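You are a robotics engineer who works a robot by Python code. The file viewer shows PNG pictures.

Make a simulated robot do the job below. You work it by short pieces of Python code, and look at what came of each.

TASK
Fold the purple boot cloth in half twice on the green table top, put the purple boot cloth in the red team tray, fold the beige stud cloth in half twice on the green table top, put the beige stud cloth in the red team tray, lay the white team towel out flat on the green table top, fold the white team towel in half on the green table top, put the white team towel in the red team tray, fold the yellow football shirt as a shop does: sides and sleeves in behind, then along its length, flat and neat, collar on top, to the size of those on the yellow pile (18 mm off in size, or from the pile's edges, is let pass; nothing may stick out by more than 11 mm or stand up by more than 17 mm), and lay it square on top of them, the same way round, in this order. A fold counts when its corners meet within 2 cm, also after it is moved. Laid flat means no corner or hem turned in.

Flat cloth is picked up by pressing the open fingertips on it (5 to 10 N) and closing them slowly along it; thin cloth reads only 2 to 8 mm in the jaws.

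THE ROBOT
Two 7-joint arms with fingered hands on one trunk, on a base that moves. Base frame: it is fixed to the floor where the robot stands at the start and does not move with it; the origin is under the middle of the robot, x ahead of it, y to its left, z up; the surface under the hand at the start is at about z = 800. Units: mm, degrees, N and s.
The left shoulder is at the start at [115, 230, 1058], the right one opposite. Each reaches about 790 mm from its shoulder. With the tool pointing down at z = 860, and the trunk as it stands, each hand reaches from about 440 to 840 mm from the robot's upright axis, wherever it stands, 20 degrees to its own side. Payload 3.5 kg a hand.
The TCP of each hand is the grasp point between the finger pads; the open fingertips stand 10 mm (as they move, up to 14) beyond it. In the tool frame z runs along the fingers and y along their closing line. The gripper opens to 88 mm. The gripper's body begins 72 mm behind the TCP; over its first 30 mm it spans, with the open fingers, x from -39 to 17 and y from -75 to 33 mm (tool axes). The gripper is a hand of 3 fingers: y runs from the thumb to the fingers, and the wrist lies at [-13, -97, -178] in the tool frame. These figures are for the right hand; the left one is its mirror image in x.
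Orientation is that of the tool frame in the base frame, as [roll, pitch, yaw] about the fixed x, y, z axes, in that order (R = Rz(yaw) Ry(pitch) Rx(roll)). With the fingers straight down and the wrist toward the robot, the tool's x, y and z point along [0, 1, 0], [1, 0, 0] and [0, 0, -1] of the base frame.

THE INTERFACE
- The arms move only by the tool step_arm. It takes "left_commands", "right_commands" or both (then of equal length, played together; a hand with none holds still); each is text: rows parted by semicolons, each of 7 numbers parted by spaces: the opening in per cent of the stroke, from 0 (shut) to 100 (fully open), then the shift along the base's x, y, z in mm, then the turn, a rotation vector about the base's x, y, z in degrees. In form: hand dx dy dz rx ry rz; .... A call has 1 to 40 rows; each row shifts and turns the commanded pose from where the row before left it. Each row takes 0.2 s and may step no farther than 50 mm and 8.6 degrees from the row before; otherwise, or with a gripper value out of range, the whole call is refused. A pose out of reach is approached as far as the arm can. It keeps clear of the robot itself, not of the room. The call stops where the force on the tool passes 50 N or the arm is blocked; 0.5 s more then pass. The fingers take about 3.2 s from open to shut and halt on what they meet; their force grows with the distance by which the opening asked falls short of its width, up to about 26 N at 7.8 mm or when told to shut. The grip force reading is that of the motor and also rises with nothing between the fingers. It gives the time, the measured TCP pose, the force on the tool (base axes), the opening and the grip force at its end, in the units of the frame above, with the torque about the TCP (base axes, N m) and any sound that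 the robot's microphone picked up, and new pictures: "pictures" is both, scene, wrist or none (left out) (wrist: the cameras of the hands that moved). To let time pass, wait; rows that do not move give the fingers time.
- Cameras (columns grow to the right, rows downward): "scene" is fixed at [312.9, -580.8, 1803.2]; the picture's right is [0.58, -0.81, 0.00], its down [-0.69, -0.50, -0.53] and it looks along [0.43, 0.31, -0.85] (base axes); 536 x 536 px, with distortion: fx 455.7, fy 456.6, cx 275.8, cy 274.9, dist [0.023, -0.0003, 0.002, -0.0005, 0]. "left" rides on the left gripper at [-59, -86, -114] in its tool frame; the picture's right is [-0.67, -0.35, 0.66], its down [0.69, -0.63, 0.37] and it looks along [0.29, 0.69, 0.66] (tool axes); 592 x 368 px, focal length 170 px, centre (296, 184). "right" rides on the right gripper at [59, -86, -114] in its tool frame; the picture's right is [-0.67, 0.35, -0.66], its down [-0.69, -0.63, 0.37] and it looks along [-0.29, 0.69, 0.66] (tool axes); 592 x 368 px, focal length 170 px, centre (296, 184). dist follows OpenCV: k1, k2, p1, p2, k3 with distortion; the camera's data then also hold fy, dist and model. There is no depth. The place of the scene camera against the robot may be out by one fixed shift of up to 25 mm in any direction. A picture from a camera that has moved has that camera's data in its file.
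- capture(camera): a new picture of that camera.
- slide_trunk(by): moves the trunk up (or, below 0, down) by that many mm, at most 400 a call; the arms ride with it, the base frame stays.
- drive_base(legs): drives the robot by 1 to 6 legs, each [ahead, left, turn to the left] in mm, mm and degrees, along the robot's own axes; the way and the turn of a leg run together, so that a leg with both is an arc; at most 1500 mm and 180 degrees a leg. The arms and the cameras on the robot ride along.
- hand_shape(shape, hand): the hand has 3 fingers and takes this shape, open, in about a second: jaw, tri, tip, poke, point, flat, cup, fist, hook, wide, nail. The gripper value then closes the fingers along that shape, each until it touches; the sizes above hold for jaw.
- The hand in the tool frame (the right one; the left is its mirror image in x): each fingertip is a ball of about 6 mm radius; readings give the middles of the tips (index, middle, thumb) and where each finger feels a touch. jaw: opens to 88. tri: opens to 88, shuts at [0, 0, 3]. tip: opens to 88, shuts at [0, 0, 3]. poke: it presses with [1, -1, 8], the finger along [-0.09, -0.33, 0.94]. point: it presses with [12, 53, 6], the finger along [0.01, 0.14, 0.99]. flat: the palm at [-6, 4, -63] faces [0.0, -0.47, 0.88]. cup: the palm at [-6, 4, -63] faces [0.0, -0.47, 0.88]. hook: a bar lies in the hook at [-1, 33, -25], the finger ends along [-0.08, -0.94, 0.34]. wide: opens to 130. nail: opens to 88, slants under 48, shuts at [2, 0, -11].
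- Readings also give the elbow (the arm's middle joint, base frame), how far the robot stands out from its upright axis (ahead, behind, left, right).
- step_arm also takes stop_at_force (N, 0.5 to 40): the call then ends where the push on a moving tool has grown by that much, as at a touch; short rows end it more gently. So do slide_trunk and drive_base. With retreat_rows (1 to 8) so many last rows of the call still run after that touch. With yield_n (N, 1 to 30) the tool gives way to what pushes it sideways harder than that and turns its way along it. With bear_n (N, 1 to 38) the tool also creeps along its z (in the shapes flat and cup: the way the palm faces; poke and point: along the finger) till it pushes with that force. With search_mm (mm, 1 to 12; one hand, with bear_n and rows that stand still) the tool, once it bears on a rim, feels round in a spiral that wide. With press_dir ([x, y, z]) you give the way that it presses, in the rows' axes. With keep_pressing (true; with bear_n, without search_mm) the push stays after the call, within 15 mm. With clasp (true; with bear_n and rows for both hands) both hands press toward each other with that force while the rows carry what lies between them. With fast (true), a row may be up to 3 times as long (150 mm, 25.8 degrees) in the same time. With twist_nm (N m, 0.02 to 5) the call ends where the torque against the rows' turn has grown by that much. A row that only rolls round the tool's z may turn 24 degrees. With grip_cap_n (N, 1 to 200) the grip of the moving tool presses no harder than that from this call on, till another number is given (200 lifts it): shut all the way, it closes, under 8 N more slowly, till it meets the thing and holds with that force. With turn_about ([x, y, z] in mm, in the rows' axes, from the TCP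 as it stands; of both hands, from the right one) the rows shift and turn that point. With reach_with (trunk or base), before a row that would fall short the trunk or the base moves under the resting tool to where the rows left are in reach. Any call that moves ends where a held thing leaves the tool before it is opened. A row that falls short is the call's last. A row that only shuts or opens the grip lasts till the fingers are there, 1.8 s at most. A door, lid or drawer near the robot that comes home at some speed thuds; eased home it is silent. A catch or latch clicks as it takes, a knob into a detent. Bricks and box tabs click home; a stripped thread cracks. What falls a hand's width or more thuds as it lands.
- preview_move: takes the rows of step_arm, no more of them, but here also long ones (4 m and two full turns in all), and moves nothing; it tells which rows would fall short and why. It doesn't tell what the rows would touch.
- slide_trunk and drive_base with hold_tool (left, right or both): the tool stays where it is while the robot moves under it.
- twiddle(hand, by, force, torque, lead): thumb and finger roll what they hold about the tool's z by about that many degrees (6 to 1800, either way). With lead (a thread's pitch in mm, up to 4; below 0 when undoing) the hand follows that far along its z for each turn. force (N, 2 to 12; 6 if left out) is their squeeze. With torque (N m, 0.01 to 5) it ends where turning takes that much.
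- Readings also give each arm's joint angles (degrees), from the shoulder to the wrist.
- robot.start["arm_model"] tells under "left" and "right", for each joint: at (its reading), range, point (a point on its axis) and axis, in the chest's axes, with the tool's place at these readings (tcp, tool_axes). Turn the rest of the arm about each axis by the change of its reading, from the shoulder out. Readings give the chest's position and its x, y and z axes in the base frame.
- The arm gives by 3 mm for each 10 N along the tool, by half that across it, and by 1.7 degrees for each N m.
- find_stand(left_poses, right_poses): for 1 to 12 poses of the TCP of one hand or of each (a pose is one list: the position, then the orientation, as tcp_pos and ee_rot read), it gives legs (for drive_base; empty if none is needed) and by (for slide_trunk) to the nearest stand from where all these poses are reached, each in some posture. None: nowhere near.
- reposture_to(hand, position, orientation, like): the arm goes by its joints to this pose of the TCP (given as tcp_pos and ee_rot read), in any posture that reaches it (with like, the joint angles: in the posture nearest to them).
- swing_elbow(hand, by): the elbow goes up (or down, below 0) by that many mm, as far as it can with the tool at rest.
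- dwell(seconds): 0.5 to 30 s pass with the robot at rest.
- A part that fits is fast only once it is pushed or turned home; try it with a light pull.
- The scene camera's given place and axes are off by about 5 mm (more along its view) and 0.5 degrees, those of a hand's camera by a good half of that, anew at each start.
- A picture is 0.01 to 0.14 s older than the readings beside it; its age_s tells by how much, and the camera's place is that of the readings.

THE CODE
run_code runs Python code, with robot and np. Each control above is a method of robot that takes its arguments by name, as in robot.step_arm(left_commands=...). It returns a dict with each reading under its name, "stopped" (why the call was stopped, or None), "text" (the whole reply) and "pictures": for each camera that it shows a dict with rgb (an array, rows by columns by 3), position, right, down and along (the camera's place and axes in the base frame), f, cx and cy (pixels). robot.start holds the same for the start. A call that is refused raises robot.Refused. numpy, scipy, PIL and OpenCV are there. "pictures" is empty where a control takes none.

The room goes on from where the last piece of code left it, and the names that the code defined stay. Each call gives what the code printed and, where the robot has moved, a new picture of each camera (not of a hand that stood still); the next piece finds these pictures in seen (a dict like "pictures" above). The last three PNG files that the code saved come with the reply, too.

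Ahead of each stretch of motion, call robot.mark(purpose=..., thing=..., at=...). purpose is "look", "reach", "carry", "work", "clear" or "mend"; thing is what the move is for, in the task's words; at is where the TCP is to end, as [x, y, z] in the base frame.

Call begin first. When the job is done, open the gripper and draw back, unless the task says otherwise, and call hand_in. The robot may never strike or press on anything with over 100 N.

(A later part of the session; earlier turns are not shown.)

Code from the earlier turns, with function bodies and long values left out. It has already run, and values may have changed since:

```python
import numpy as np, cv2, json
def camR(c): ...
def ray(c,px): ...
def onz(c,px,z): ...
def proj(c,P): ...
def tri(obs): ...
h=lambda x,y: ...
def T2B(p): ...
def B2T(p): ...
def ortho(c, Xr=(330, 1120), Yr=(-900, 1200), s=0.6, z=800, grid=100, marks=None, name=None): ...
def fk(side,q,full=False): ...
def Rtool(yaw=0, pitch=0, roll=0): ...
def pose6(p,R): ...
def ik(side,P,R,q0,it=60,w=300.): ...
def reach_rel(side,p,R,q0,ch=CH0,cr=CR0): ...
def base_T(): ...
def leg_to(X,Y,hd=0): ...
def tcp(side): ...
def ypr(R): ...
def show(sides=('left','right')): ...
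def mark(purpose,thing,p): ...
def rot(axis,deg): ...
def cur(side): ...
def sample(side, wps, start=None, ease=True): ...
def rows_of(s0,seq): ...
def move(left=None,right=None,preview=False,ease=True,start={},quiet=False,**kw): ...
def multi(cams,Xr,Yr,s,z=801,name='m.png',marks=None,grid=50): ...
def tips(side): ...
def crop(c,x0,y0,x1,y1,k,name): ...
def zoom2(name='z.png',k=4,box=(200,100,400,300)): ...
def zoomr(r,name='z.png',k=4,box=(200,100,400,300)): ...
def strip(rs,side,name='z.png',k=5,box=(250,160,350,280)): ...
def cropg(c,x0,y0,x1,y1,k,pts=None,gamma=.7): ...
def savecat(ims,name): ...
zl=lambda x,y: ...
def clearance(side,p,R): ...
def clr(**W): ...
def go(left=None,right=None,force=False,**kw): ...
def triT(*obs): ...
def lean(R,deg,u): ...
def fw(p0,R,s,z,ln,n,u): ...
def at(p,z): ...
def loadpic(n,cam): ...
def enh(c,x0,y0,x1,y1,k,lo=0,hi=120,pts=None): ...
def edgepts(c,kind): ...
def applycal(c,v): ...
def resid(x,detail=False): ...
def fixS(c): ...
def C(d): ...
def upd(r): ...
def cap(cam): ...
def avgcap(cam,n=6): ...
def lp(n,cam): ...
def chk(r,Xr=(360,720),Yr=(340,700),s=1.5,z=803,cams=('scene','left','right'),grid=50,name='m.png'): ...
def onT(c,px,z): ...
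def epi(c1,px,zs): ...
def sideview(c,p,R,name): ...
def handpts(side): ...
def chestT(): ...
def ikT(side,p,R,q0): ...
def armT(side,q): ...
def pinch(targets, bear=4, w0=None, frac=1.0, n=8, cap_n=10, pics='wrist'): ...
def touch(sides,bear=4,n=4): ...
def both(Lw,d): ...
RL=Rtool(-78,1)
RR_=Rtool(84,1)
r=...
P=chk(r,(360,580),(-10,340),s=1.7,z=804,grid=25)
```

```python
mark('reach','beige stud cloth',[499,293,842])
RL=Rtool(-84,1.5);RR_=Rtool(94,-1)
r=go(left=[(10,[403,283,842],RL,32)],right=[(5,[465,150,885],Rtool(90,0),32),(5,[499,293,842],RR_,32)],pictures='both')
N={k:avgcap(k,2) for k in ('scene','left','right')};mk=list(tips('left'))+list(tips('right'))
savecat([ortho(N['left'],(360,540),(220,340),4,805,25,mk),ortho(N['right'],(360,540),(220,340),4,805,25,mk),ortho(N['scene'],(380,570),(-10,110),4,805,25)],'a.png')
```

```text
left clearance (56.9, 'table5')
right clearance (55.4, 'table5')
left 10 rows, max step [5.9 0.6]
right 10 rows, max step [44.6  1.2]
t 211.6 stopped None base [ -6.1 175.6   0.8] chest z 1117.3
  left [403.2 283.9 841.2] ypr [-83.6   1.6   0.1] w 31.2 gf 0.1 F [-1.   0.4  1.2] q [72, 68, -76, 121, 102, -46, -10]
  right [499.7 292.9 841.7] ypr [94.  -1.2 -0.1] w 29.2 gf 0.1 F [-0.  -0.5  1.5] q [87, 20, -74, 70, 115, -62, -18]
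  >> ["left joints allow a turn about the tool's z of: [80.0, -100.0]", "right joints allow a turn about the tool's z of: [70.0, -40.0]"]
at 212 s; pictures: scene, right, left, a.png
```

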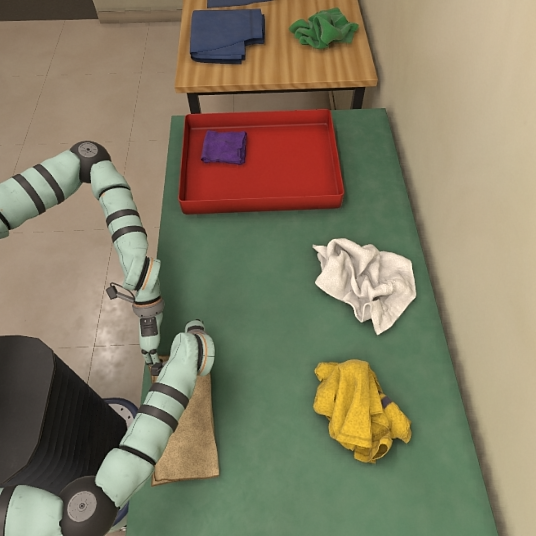

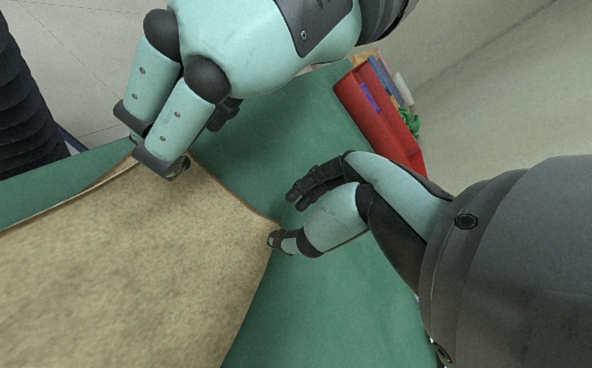

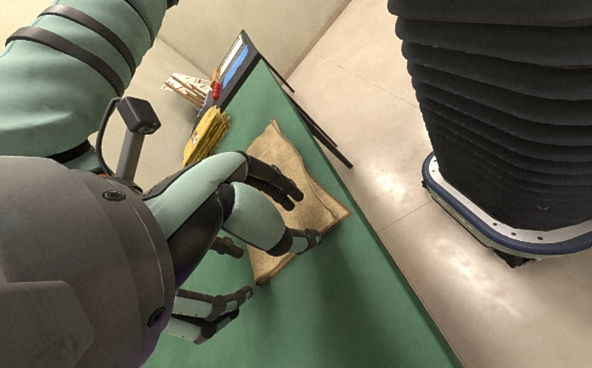

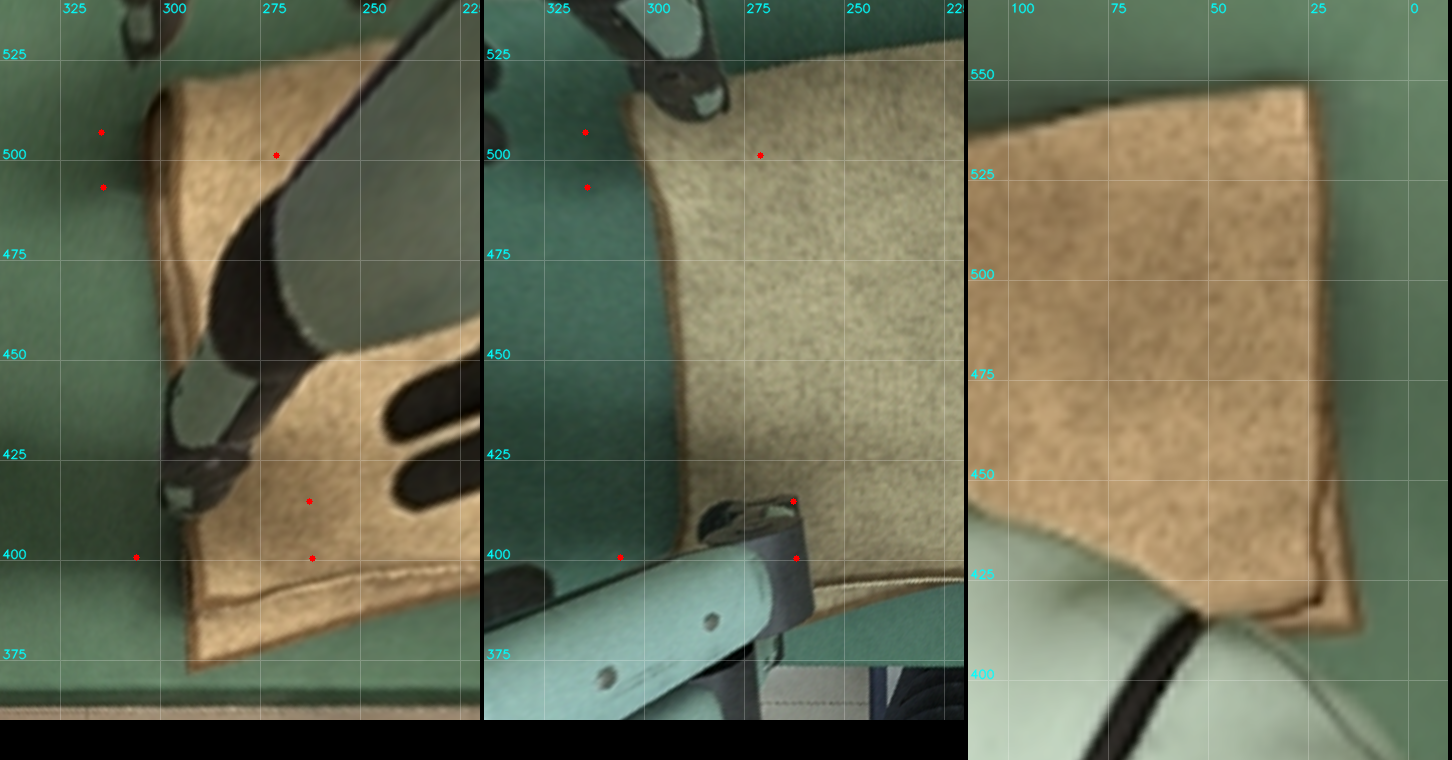

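```python
u=np.array([.12,-.993,0]);u/=np.linalg.norm(u)
mark('work','beige stud cloth',[500,278,811])
r=go(left=[(4,[403,284,814],Rtool(-84,.5),32)],right=[(4,[498,292,814],Rtool(94,0),32)],quiet=True)
r=touch(['left','right'],6)
r=pinch({'left':1,'right':-1},bear=6,cap_n=10)
zoomr(r,'a.png',k=5,box=(220,150,370,290))
pl0,RL=tcp('left');pr0,RR_=tcp('right')
```

```text
left clearance (28.3, 'table5')
right clearance (28.0, 'table5')
  >> ["left joints allow a turn about the tool's z of: [80.0, -110.0]", "right joints allow a turn about the tool's z of: [80.0, -40.0]"]
left 4 rows, max step [0. 0.]
right 4 rows, max step [0. 0.]
t 214.1 stopped None base [ -6.1 175.6   0.8] chest z 1118.1
  left [403.3 284.  811.5] ypr [-84.    0.6   0. ] w 31.6 gf 0.1 F [-1.6 -1.3  4.3] q [70, 65, -78, 118, 99, -45, -11]
  right [498.2 291.8 811.3] ypr [93.9  0.2  0.1] w 29.6 gf 0.1 F [ 0.3 -0.5  3.3] q [83, 19, -75, 68, 114, -58, -23]
  >> ["left joints allow a turn about the tool's z of: [80.0, -110.0]", "right joints allow a turn about the tool's z of: [80.0, -40.0]"]
left 11 rows, max step [1.8 0. ]
right 11 rows, max step [1.8 0. ]
t 216.8 stopped None base [ -6.1 175.6   0.8] chest z 1118.1
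  left [404.1 270.  810.4] ypr [-84.    0.5   0. ] w 9.0 gf 9.6 F [0.1 0.8 6.8] q [71, 62, -78, 117, 97, -45, -8]
  right [498.5 277.5 811.3] ypr [93.9  0.3  0.1] w 0.0 gf 9.9 F [-1.  -0.6  6.5] q [82, 22, -74, 70, 114, -58, -23]
  >> ["left joints allow a turn about the tool's z of: [80.0, -110.0]", "right joints allow a turn about the tool's z of: [80.0, -40.0]"]
left [[-4.2, 7.2, 1.6], [9.4, 8.3, 1.5], [0.0, -4.9, 0.9]]
right [[4.8, 2.2, 2.8], [-10.4, 4.9, 4.1], [1.3, -9.6, 2.9]]
at 217 s; pictures: scene, right, left, a.png
```

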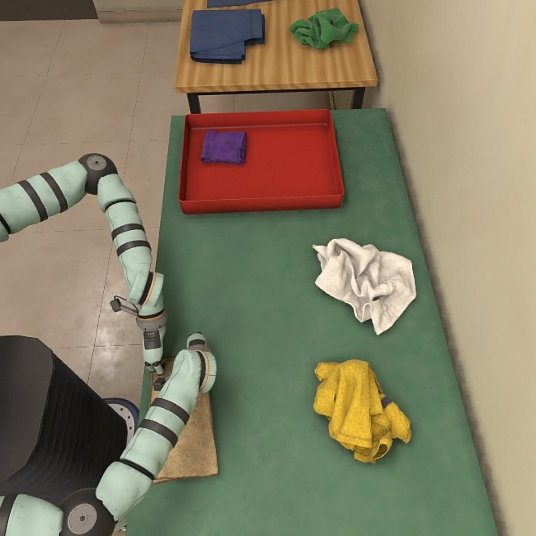

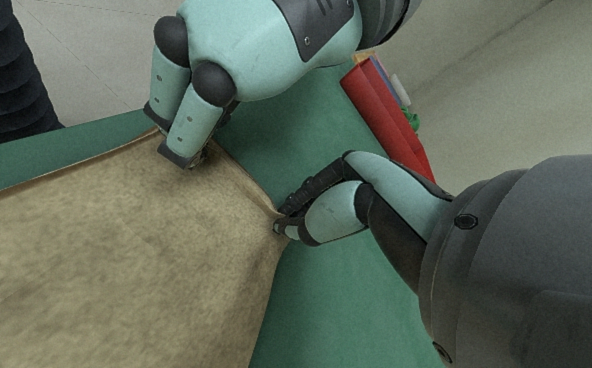

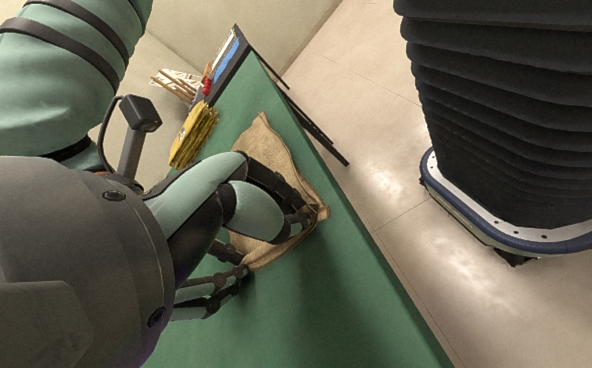

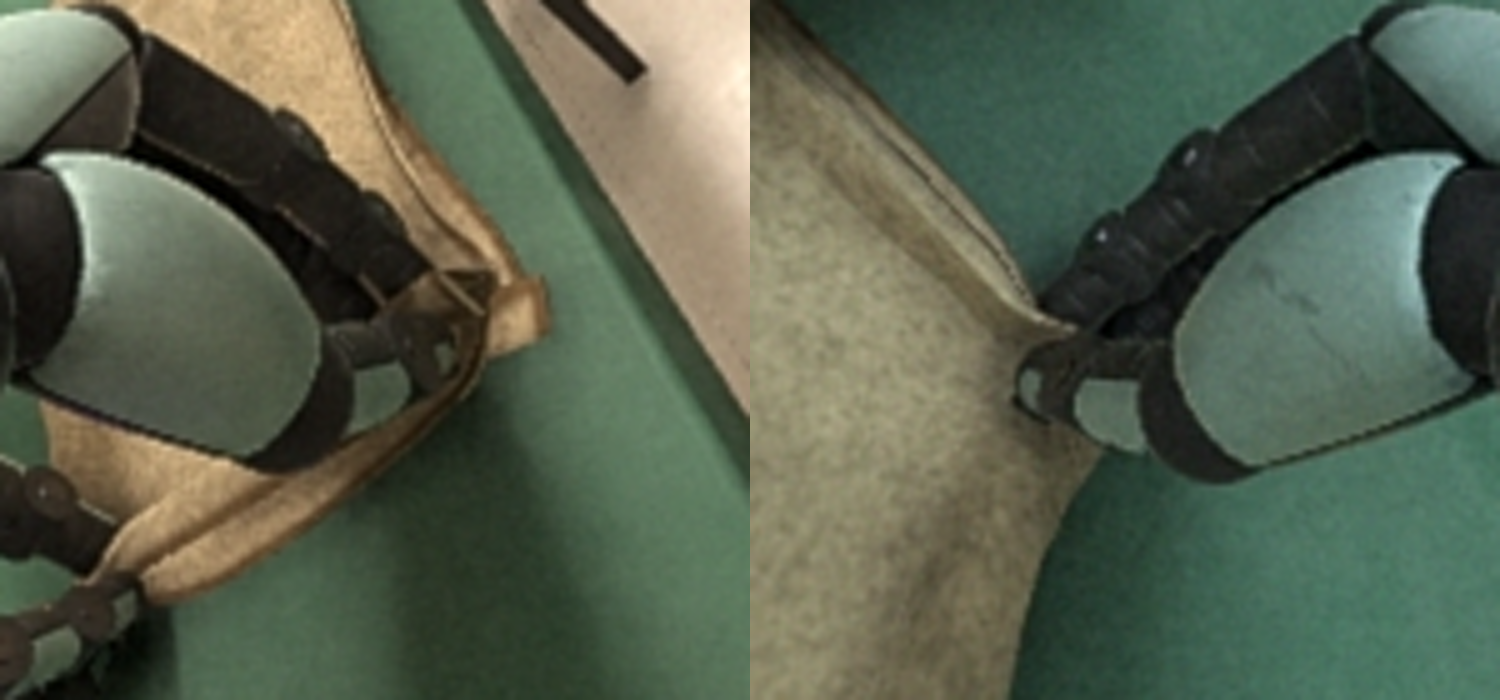

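```python
show()
```

```text
t 216.8 stopped None base [ -6.1 175.6   0.8] chest z 1118.1
  left [404.1 270.  810.4] ypr [-84.    0.5   0. ] w 9.0 gf 9.6 F [0.1 0.8 6.8] q [71, 62, -78, 117, 97, -45, -8]
  right [498.5 277.5 811.3] ypr [93.9  0.3  0.1] w 0.0 gf 9.9 F [-1.  -0.6  6.5] q [82, 22, -74, 70, 114, -58, -23]
at 217 s; pictures: none, as the robot has not moved
```

```python
print(pl0,pr0,u)
mark('work','beige stud cloth',at(pl0+124*u,902))
WL=[fw(pl0,RL,18,842,0,3,u),fw(pl0,RL,62,882,3,3,u),fw(pl0,RL,124,902,8,4,u)]
WR=[fw(pr0,RR_,18,842,0,3,u),fw(pr0,RR_,62,882,7,3,u),fw(pr0,RR_,124,902,15,4,u)]
r=go(left=WL,right=WR,pictures='both')
ps=r['pictures']
savecat([cv2.resize(ps[k]['rgb'],None,fx=1.6,fy=1.6,interpolation=cv2.INTER_CUBIC) for k in ('left','right')],'a.png')
ortho(ps['scene'],(340,640),(-50,340),2.5,803,50,name='m.png');
```

```text
[404.14455415 270.01264666 810.4       ] [498.51548413 277.49112073 811.3       ] [ 0.11997307 -0.99277715  0.        ]
left clearance (30.3, 'table5')
right clearance (30.9, 'table5')
left 10 rows, max step [21.9  1.3]
right 10 rows, max step [21.9  2.3]
t 220.0 stopped None base [ -6.1 175.6   0.8] chest z 1118.8
  left [419.1 146.5 900.3] ypr [-84.1  -7.4  -0.1] w 8.6 gf 10.2 F [-0.4 -1.6  1.9] q [94, 42, -80, 108, 104, -62, 18]
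  right [513.2 155.  899.8] ypr [93.9 15.2  0.8] w 0.0 gf 9.5 F [0.3 0.  0.2] q [73, 46, -59, 87, 133, -64, -36]
  >> ["left joints allow a turn about the tool's z of: [80.0, -120.0]", "right joints allow a turn about the tool's z of: [30.0, -80.0]"]
at 220 s; pictures: scene, right, left, a.png, m.png
```

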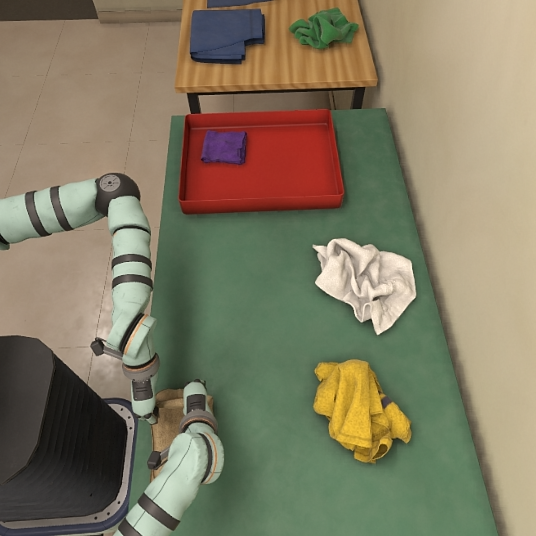

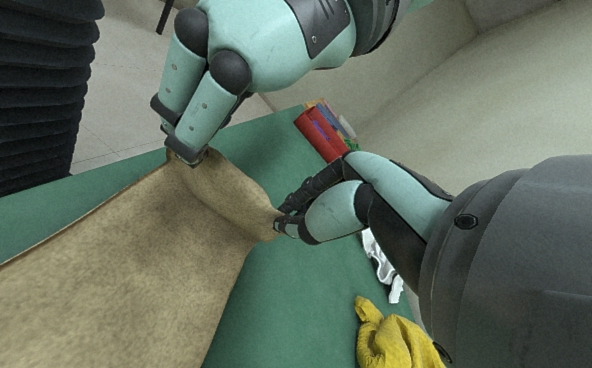

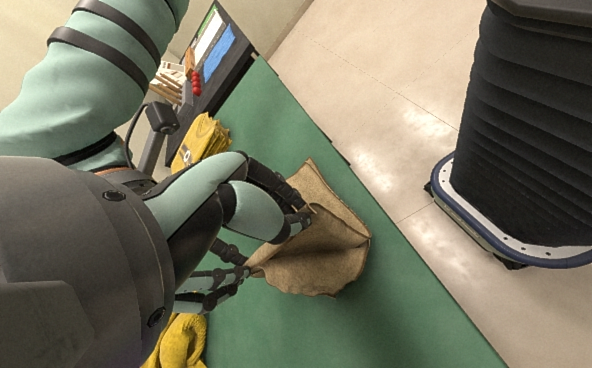

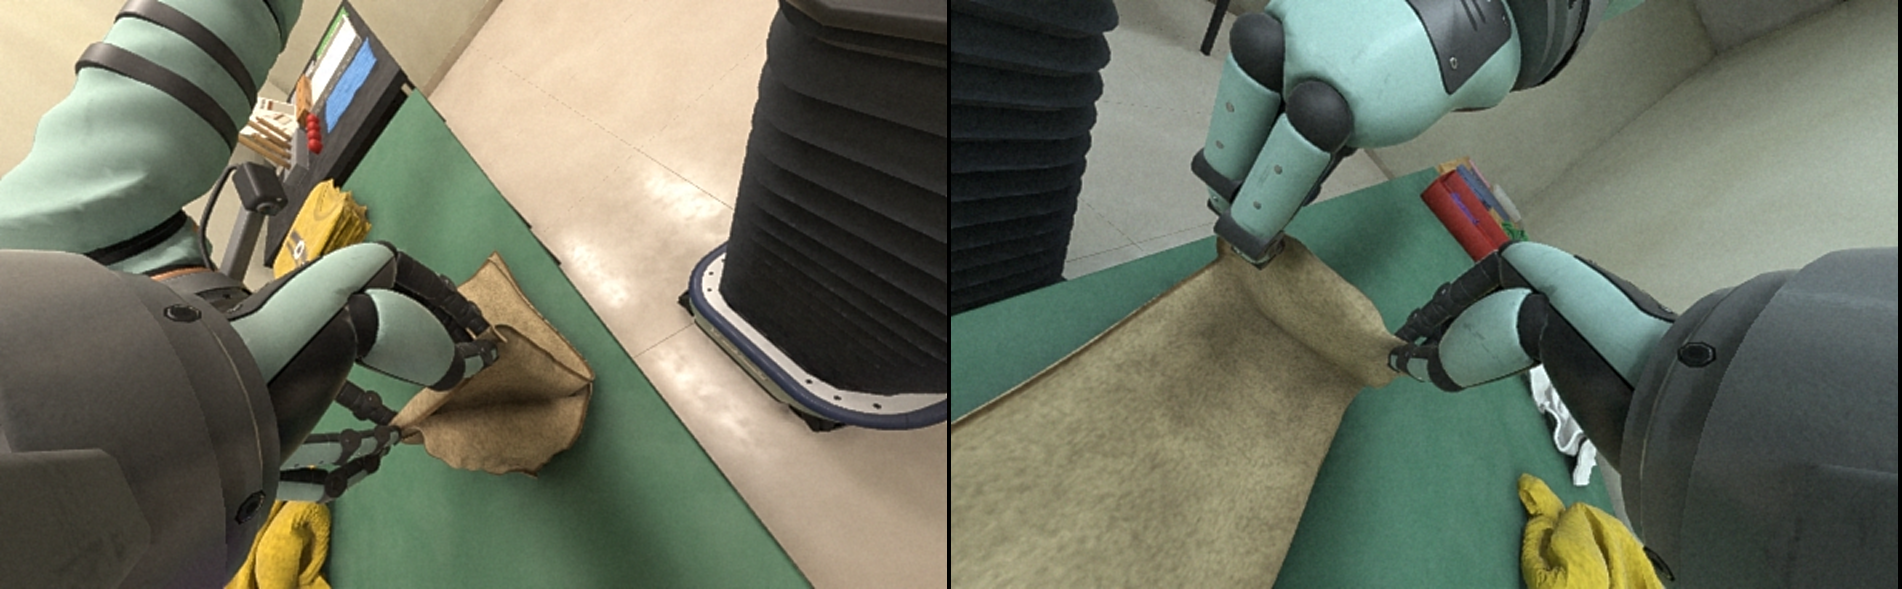

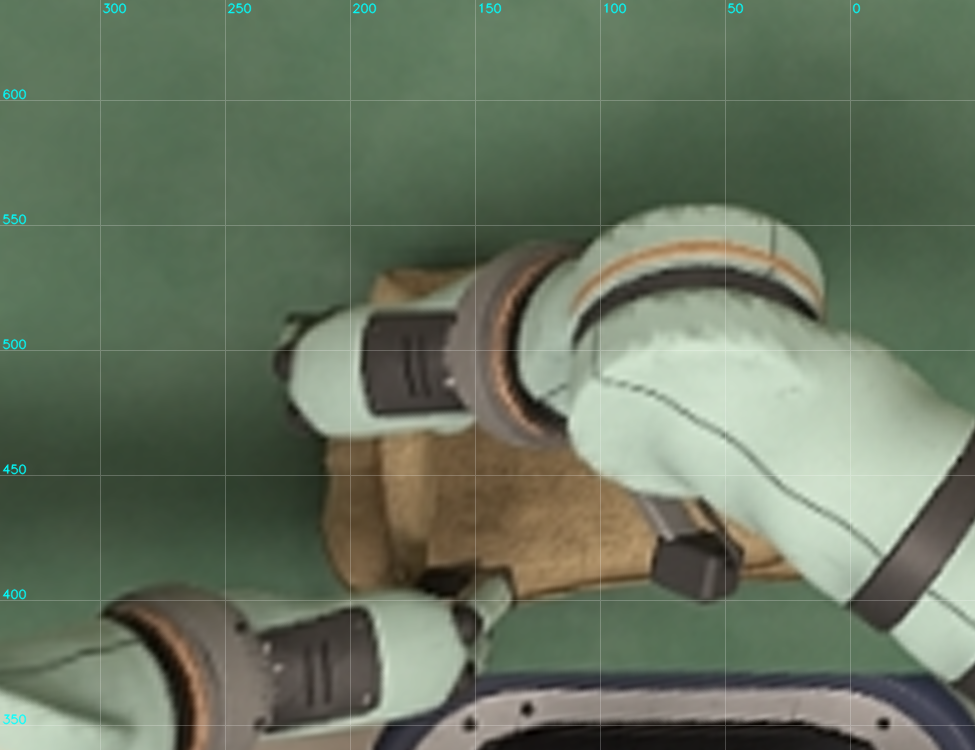

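```python
cl=avgcap('left');cr=avgcap('right')
savecat([cropg(cl,220,140,400,320,5),cropg(cr,130,110,310,290,5)],'a.png')
```

```text
at 220 s; pictures: a.png
```

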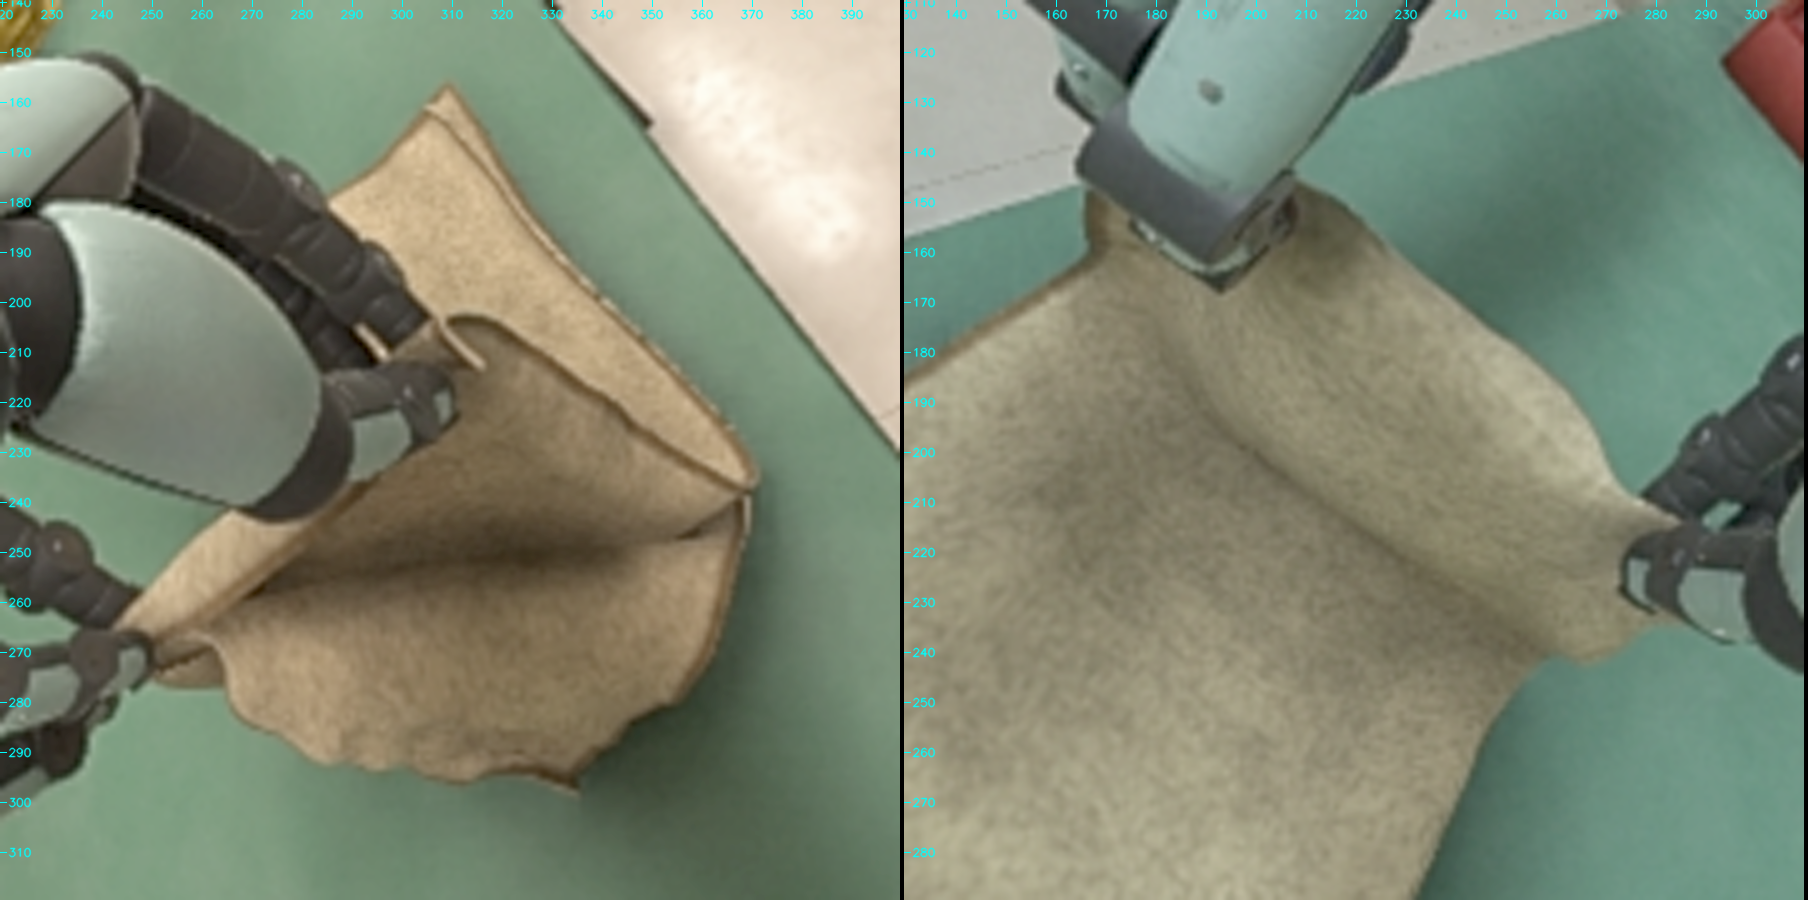

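```python
cs=avgcap('scene')
for px in [(335,297),(368,240),(355,280),(309,157),(305,161),(290,292),(265,280)]:
    print(px,[onT(cl,px,z).round(0).tolist() for z in (803,820,840)])
print(cl['position'],B2T(cl['position']))
savecat([cropg(cs,130,360,230,460,9)],'a.png')
```

```text
(335, 297) [[[474.0, 213.0, 803.0]], [[464.0, 213.0, 820.0]], [[453.0, 213.0, 840.0]]]
(368, 240) [[[402.0, 178.0, 803.0]], [[398.0, 180.0, 820.0]], [[394.0, 183.0, 840.0]]]
(355, 280) [[[440.0, 207.0, 803.0]], [[434.0, 207.0, 820.0]], [[426.0, 208.0, 840.0]]]
(309, 157) [[[410.0, 20.0, 803.0]], [[405.0, 34.0, 820.0]], [[400.0, 52.0, 840.0]]]
(305, 161) [[[419.0, 20.0, 803.0]], [[414.0, 35.0, 820.0]], [[408.0, 52.0, 840.0]]]
(290, 292) [[[537.0, 185.0, 803.0]], [[523.0, 187.0, 820.0]], [[506.0, 189.0, 840.0]]]
(265, 280) [[[579.0, 152.0, 803.0]], [[562.0, 157.0, 820.0]], [[541.0, 162.0, 840.0]]]
[ 385.75156074 -144.53286962 1022.53343142] [ 353.24859537  211.91849114 1022.53343142]
at 220 s; pictures: a.png
```

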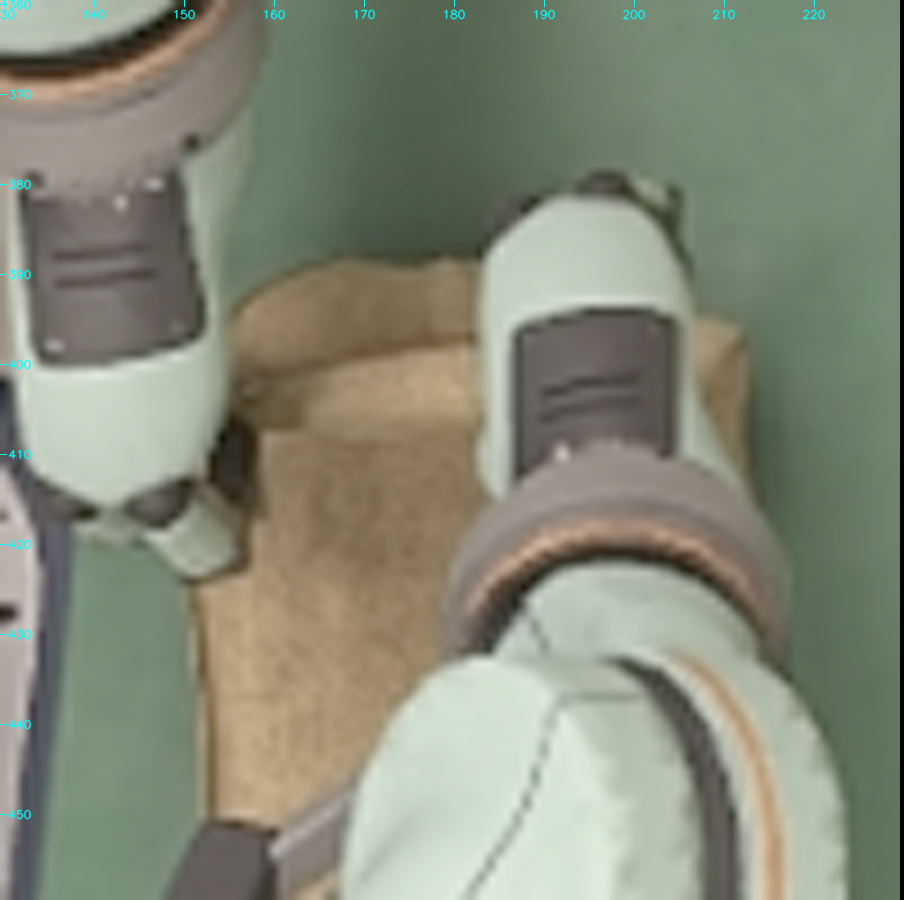

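```python
mark('work','beige stud cloth',at(pl0+208*u,825))
WL=[fw(pl0,RL,180,876,13,4,u),fw(pl0,RL,208,824,16,5,u)]
WR=[fw(pr0,RR_,182,876,24,4,u),fw(pr0,RR_,211,825,31,5,u)]
r=go(left=WL,right=WR,pictures='both')
ps=r['pictures']
savecat([cv2.resize(ps[k]['rgb'],None,fx=1.6,fy=1.6,interpolation=cv2.INTER_CUBIC) for k in ('left','right')],'a.png')
multi([ps['scene'],ps['left'],ps['right']],(360,600),(-30,240),2.3,z=806,marks=list(tips('left'))+list(tips('right')))
```

```text
left clearance (28.0, 'table5')
right clearance (30.9, 'table4')
left 9 rows, max step [20.2  1.3]
right 9 rows, max step [21.1  2.3]
t 222.8 stopped None base [ -6.1 175.6   0.8] chest z 1118.1
  left [429.2  63.6 823.7] ypr [-84.2 -15.5  -0.4] w 8.6 gf 10.5 F [0.3 0.5 1.9] q [94, 19, -86, 84, 103, -65, 18]
  right [523.6  67.  825.2] ypr [93.4 31.4  2. ] w 0.0 gf 10.3 F [-0.6  0.5  1.8] q [52, 42, -40, 71, 148, -80, -60]
  >> ["left joints allow a turn about the tool's z of: [60.0, -80.0]", "right joints allow a turn about the tool's z of: [50.0, -180.0]"]
at 223 s; pictures: scene, right, left, a.png, m.png
```

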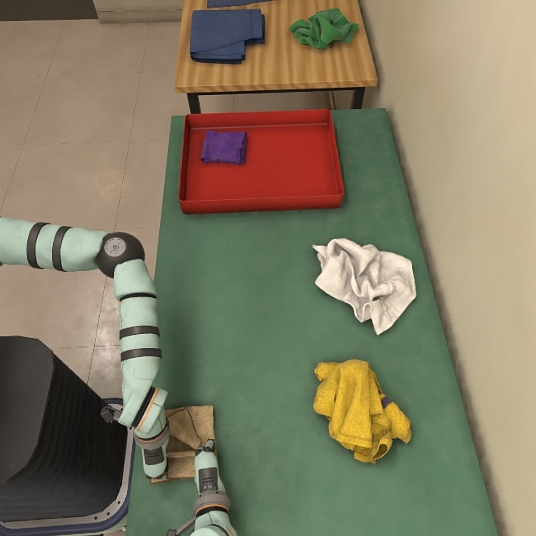

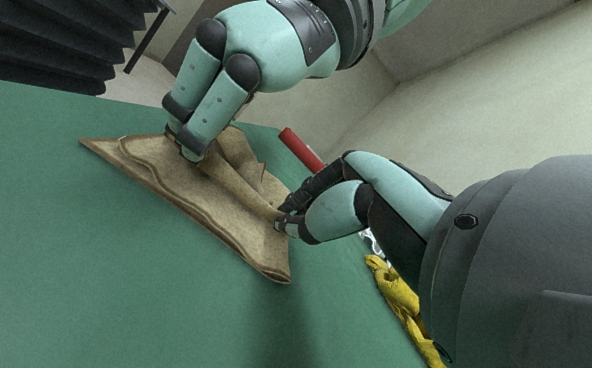

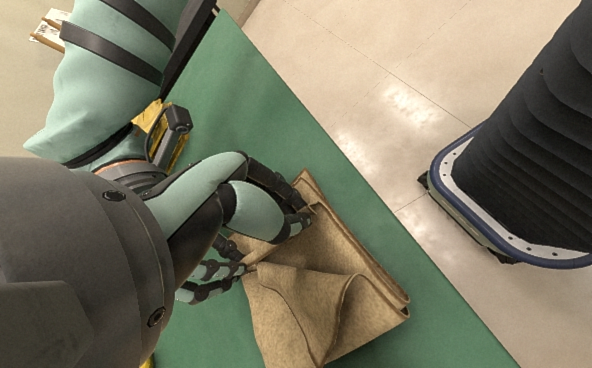

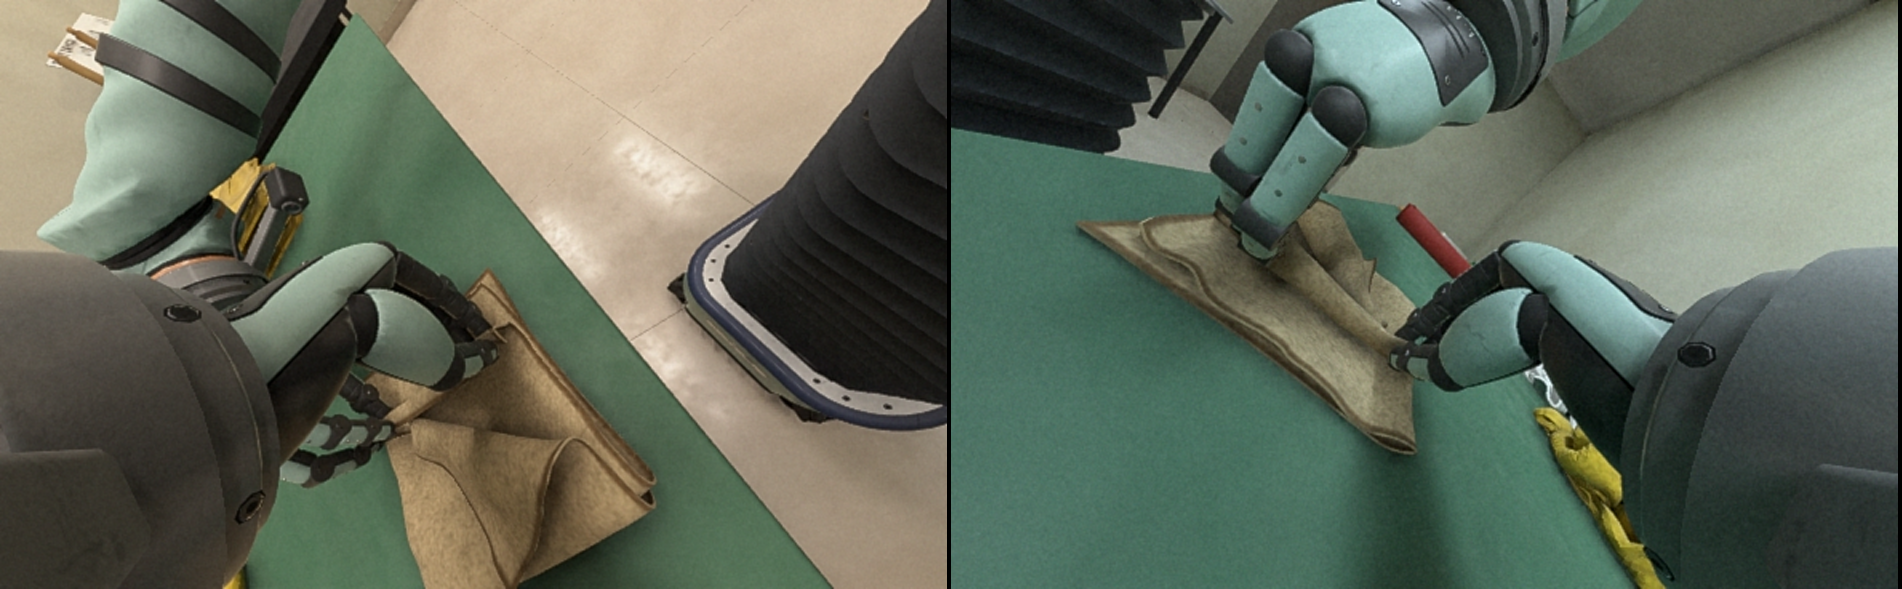

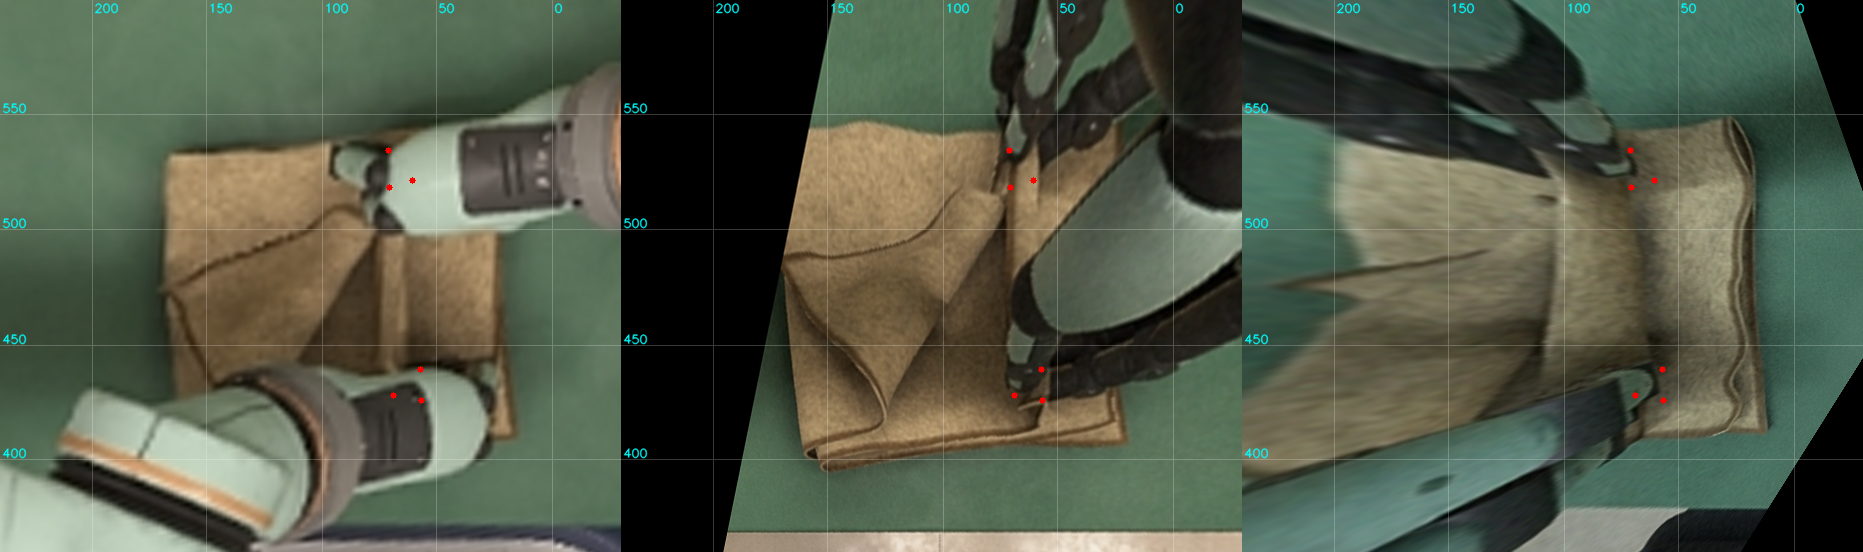

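```python
cl=avgcap('left');cr=avgcap('right');cs=avgcap('scene')
savecat([cropg(cl,230,160,430,368,4),cropg(cr,200,110,310,220,8)],'a.png')
savecat([cropg(cs,140,395,225,490,10)],'b.png')
```

```text
at 223 s; pictures: a.png, b.png
```

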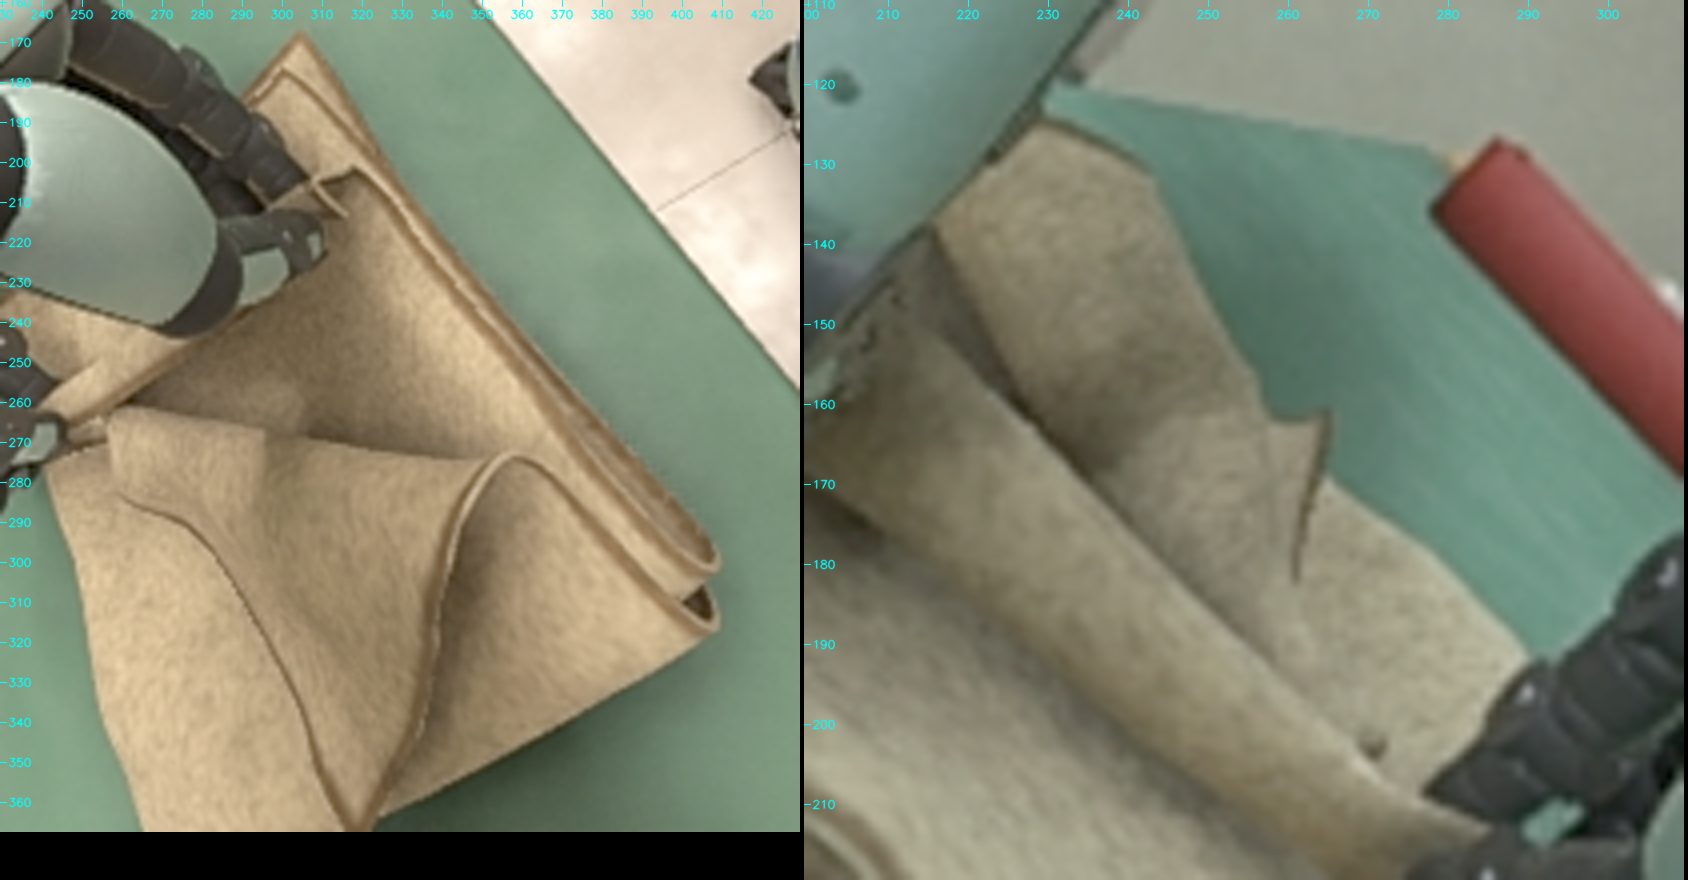

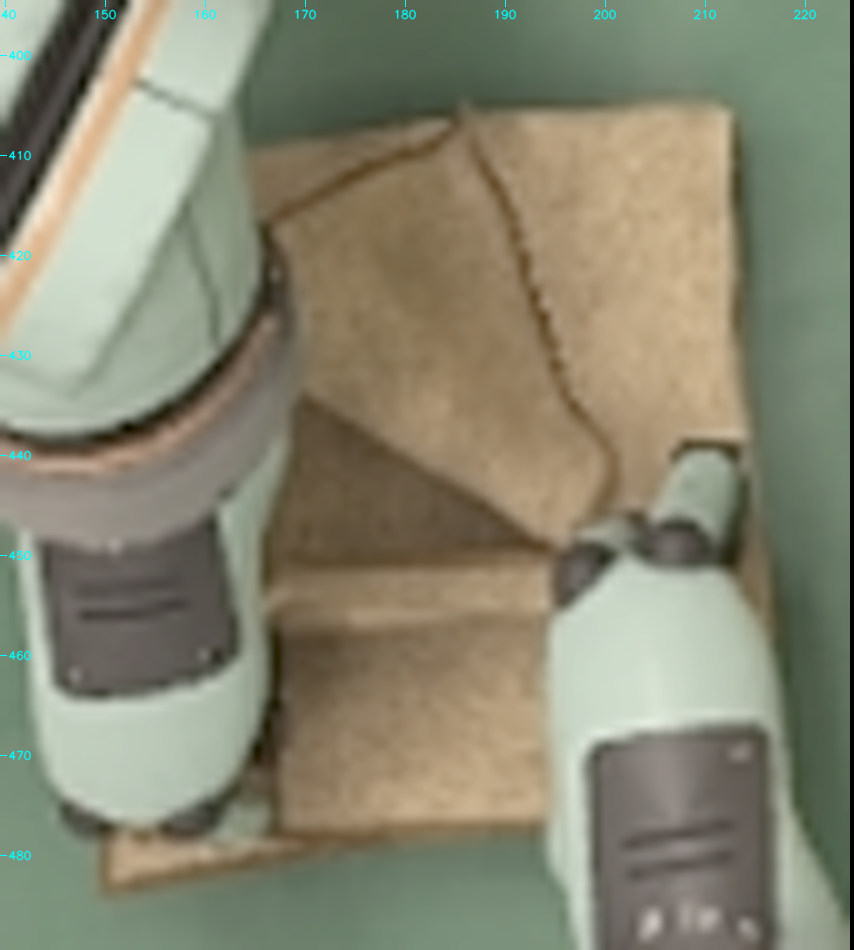

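```python
print('tip',triT((cl,(319,368)),(cr,(265,160.5)),(cs,(186,404.5))))
print('arch',triT((cl,(359,273)),(cr,(228,124.5))))
print('edge kink',triT((cl,(345,290)),(cr,(243,131))))
for nm,px,z in [('c1',(304,167),802),('c2',(300,177),806),('innerfold',(409,300),809),('outerfold',(409,314),807),('c3 held',(316,213),818),('c3 base',(318,202),815)]:
    print(nm,onT(cl,px,z).round(1))
for nm,px,z in [('farfold',(212.5,405),808),('midfold',(190,405.5),808),('c1',(149.7,483.5),802)]:
    print(nm,onT(cs,px,z).round(1))
print(onT(cr,(80,141),802),onT(cr,(290,284),803),onT(cr,(118,140),808))
```

```text
tip ([475.9, 166.2, 820.4], [[-0.1, 3.3], [-0.2, 0.5], [-0.4, 0.6]])
arch ([415.4, 126.0, 828.4], [[-6.0, 8.1], [-6.4, -2.7]])
edge kink ([429.7, 130.5, 833.0], [[-7.7, 9.0], [-7.0, -2.3]])
c1 [[408.9  16.8 802. ]]
c2 [[417.3  25.3 806. ]]
innerfold [[395.4 151.6 809. ]]
outerfold [[401.1 158.8 807. ]]
c3 held [[417.6  70.3 818. ]]
c3 base [[411.8  62.4 815. ]]
farfold [[532.8 166.7 808. ]]
midfold [[483.3 168.3 808. ]]
c1 [[408.7  16.9 802. ]]
[[409.6  15.9 802. ]] [[551.7  29.1 803. ]] [[415.4  25.8 808. ]]
at 223 s; pictures: none, as the robot has not moved
```

```python
p,R=tcp('left')
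mark('work','beige stud cloth',[421,6,850])
r=go(left=[(5,None,None,20),(3,[428,56,819.5],Rtool(-84,0),20),(3,[424,28,818.5],Rtool(-84,3),20),(2,[421,8,819],Rtool(-84,3),20),(3,[420,12,852],Rtool(-84,5),20)],pictures='both')
ps=r['pictures'];cr=cap('right')
savecat([cv2.resize(c['rgb'],None,fx=1.6,fy=1.6,interpolation=cv2.INTER_CUBIC) for c in (ps['left'],cr)],'a.png')
multi([ps['scene'],ps['left'],cr],(360,600),(-30,240),2.3,z=808,marks=list(tips('left'))+list(tips('right')))
```

```text
left clearance (27.7, 'table5')
left 16 rows, max step [15.9  5.2]
t 227.0 stopped None base [ -6.1 175.6   0.8] chest z 1117.9
  left [419.6  12.3 852.4] ypr [-84.    4.9   0.2] w 19.9 gf 0.1 F [ 0.1 -0.3  0.9] q [88, 21, -80, 91, 87, -48, 18]
  >> ["left joints allow a turn about the tool's z of: [80.0, -110.0]"]
at 227 s; pictures: scene, left, a.png, m.png
```

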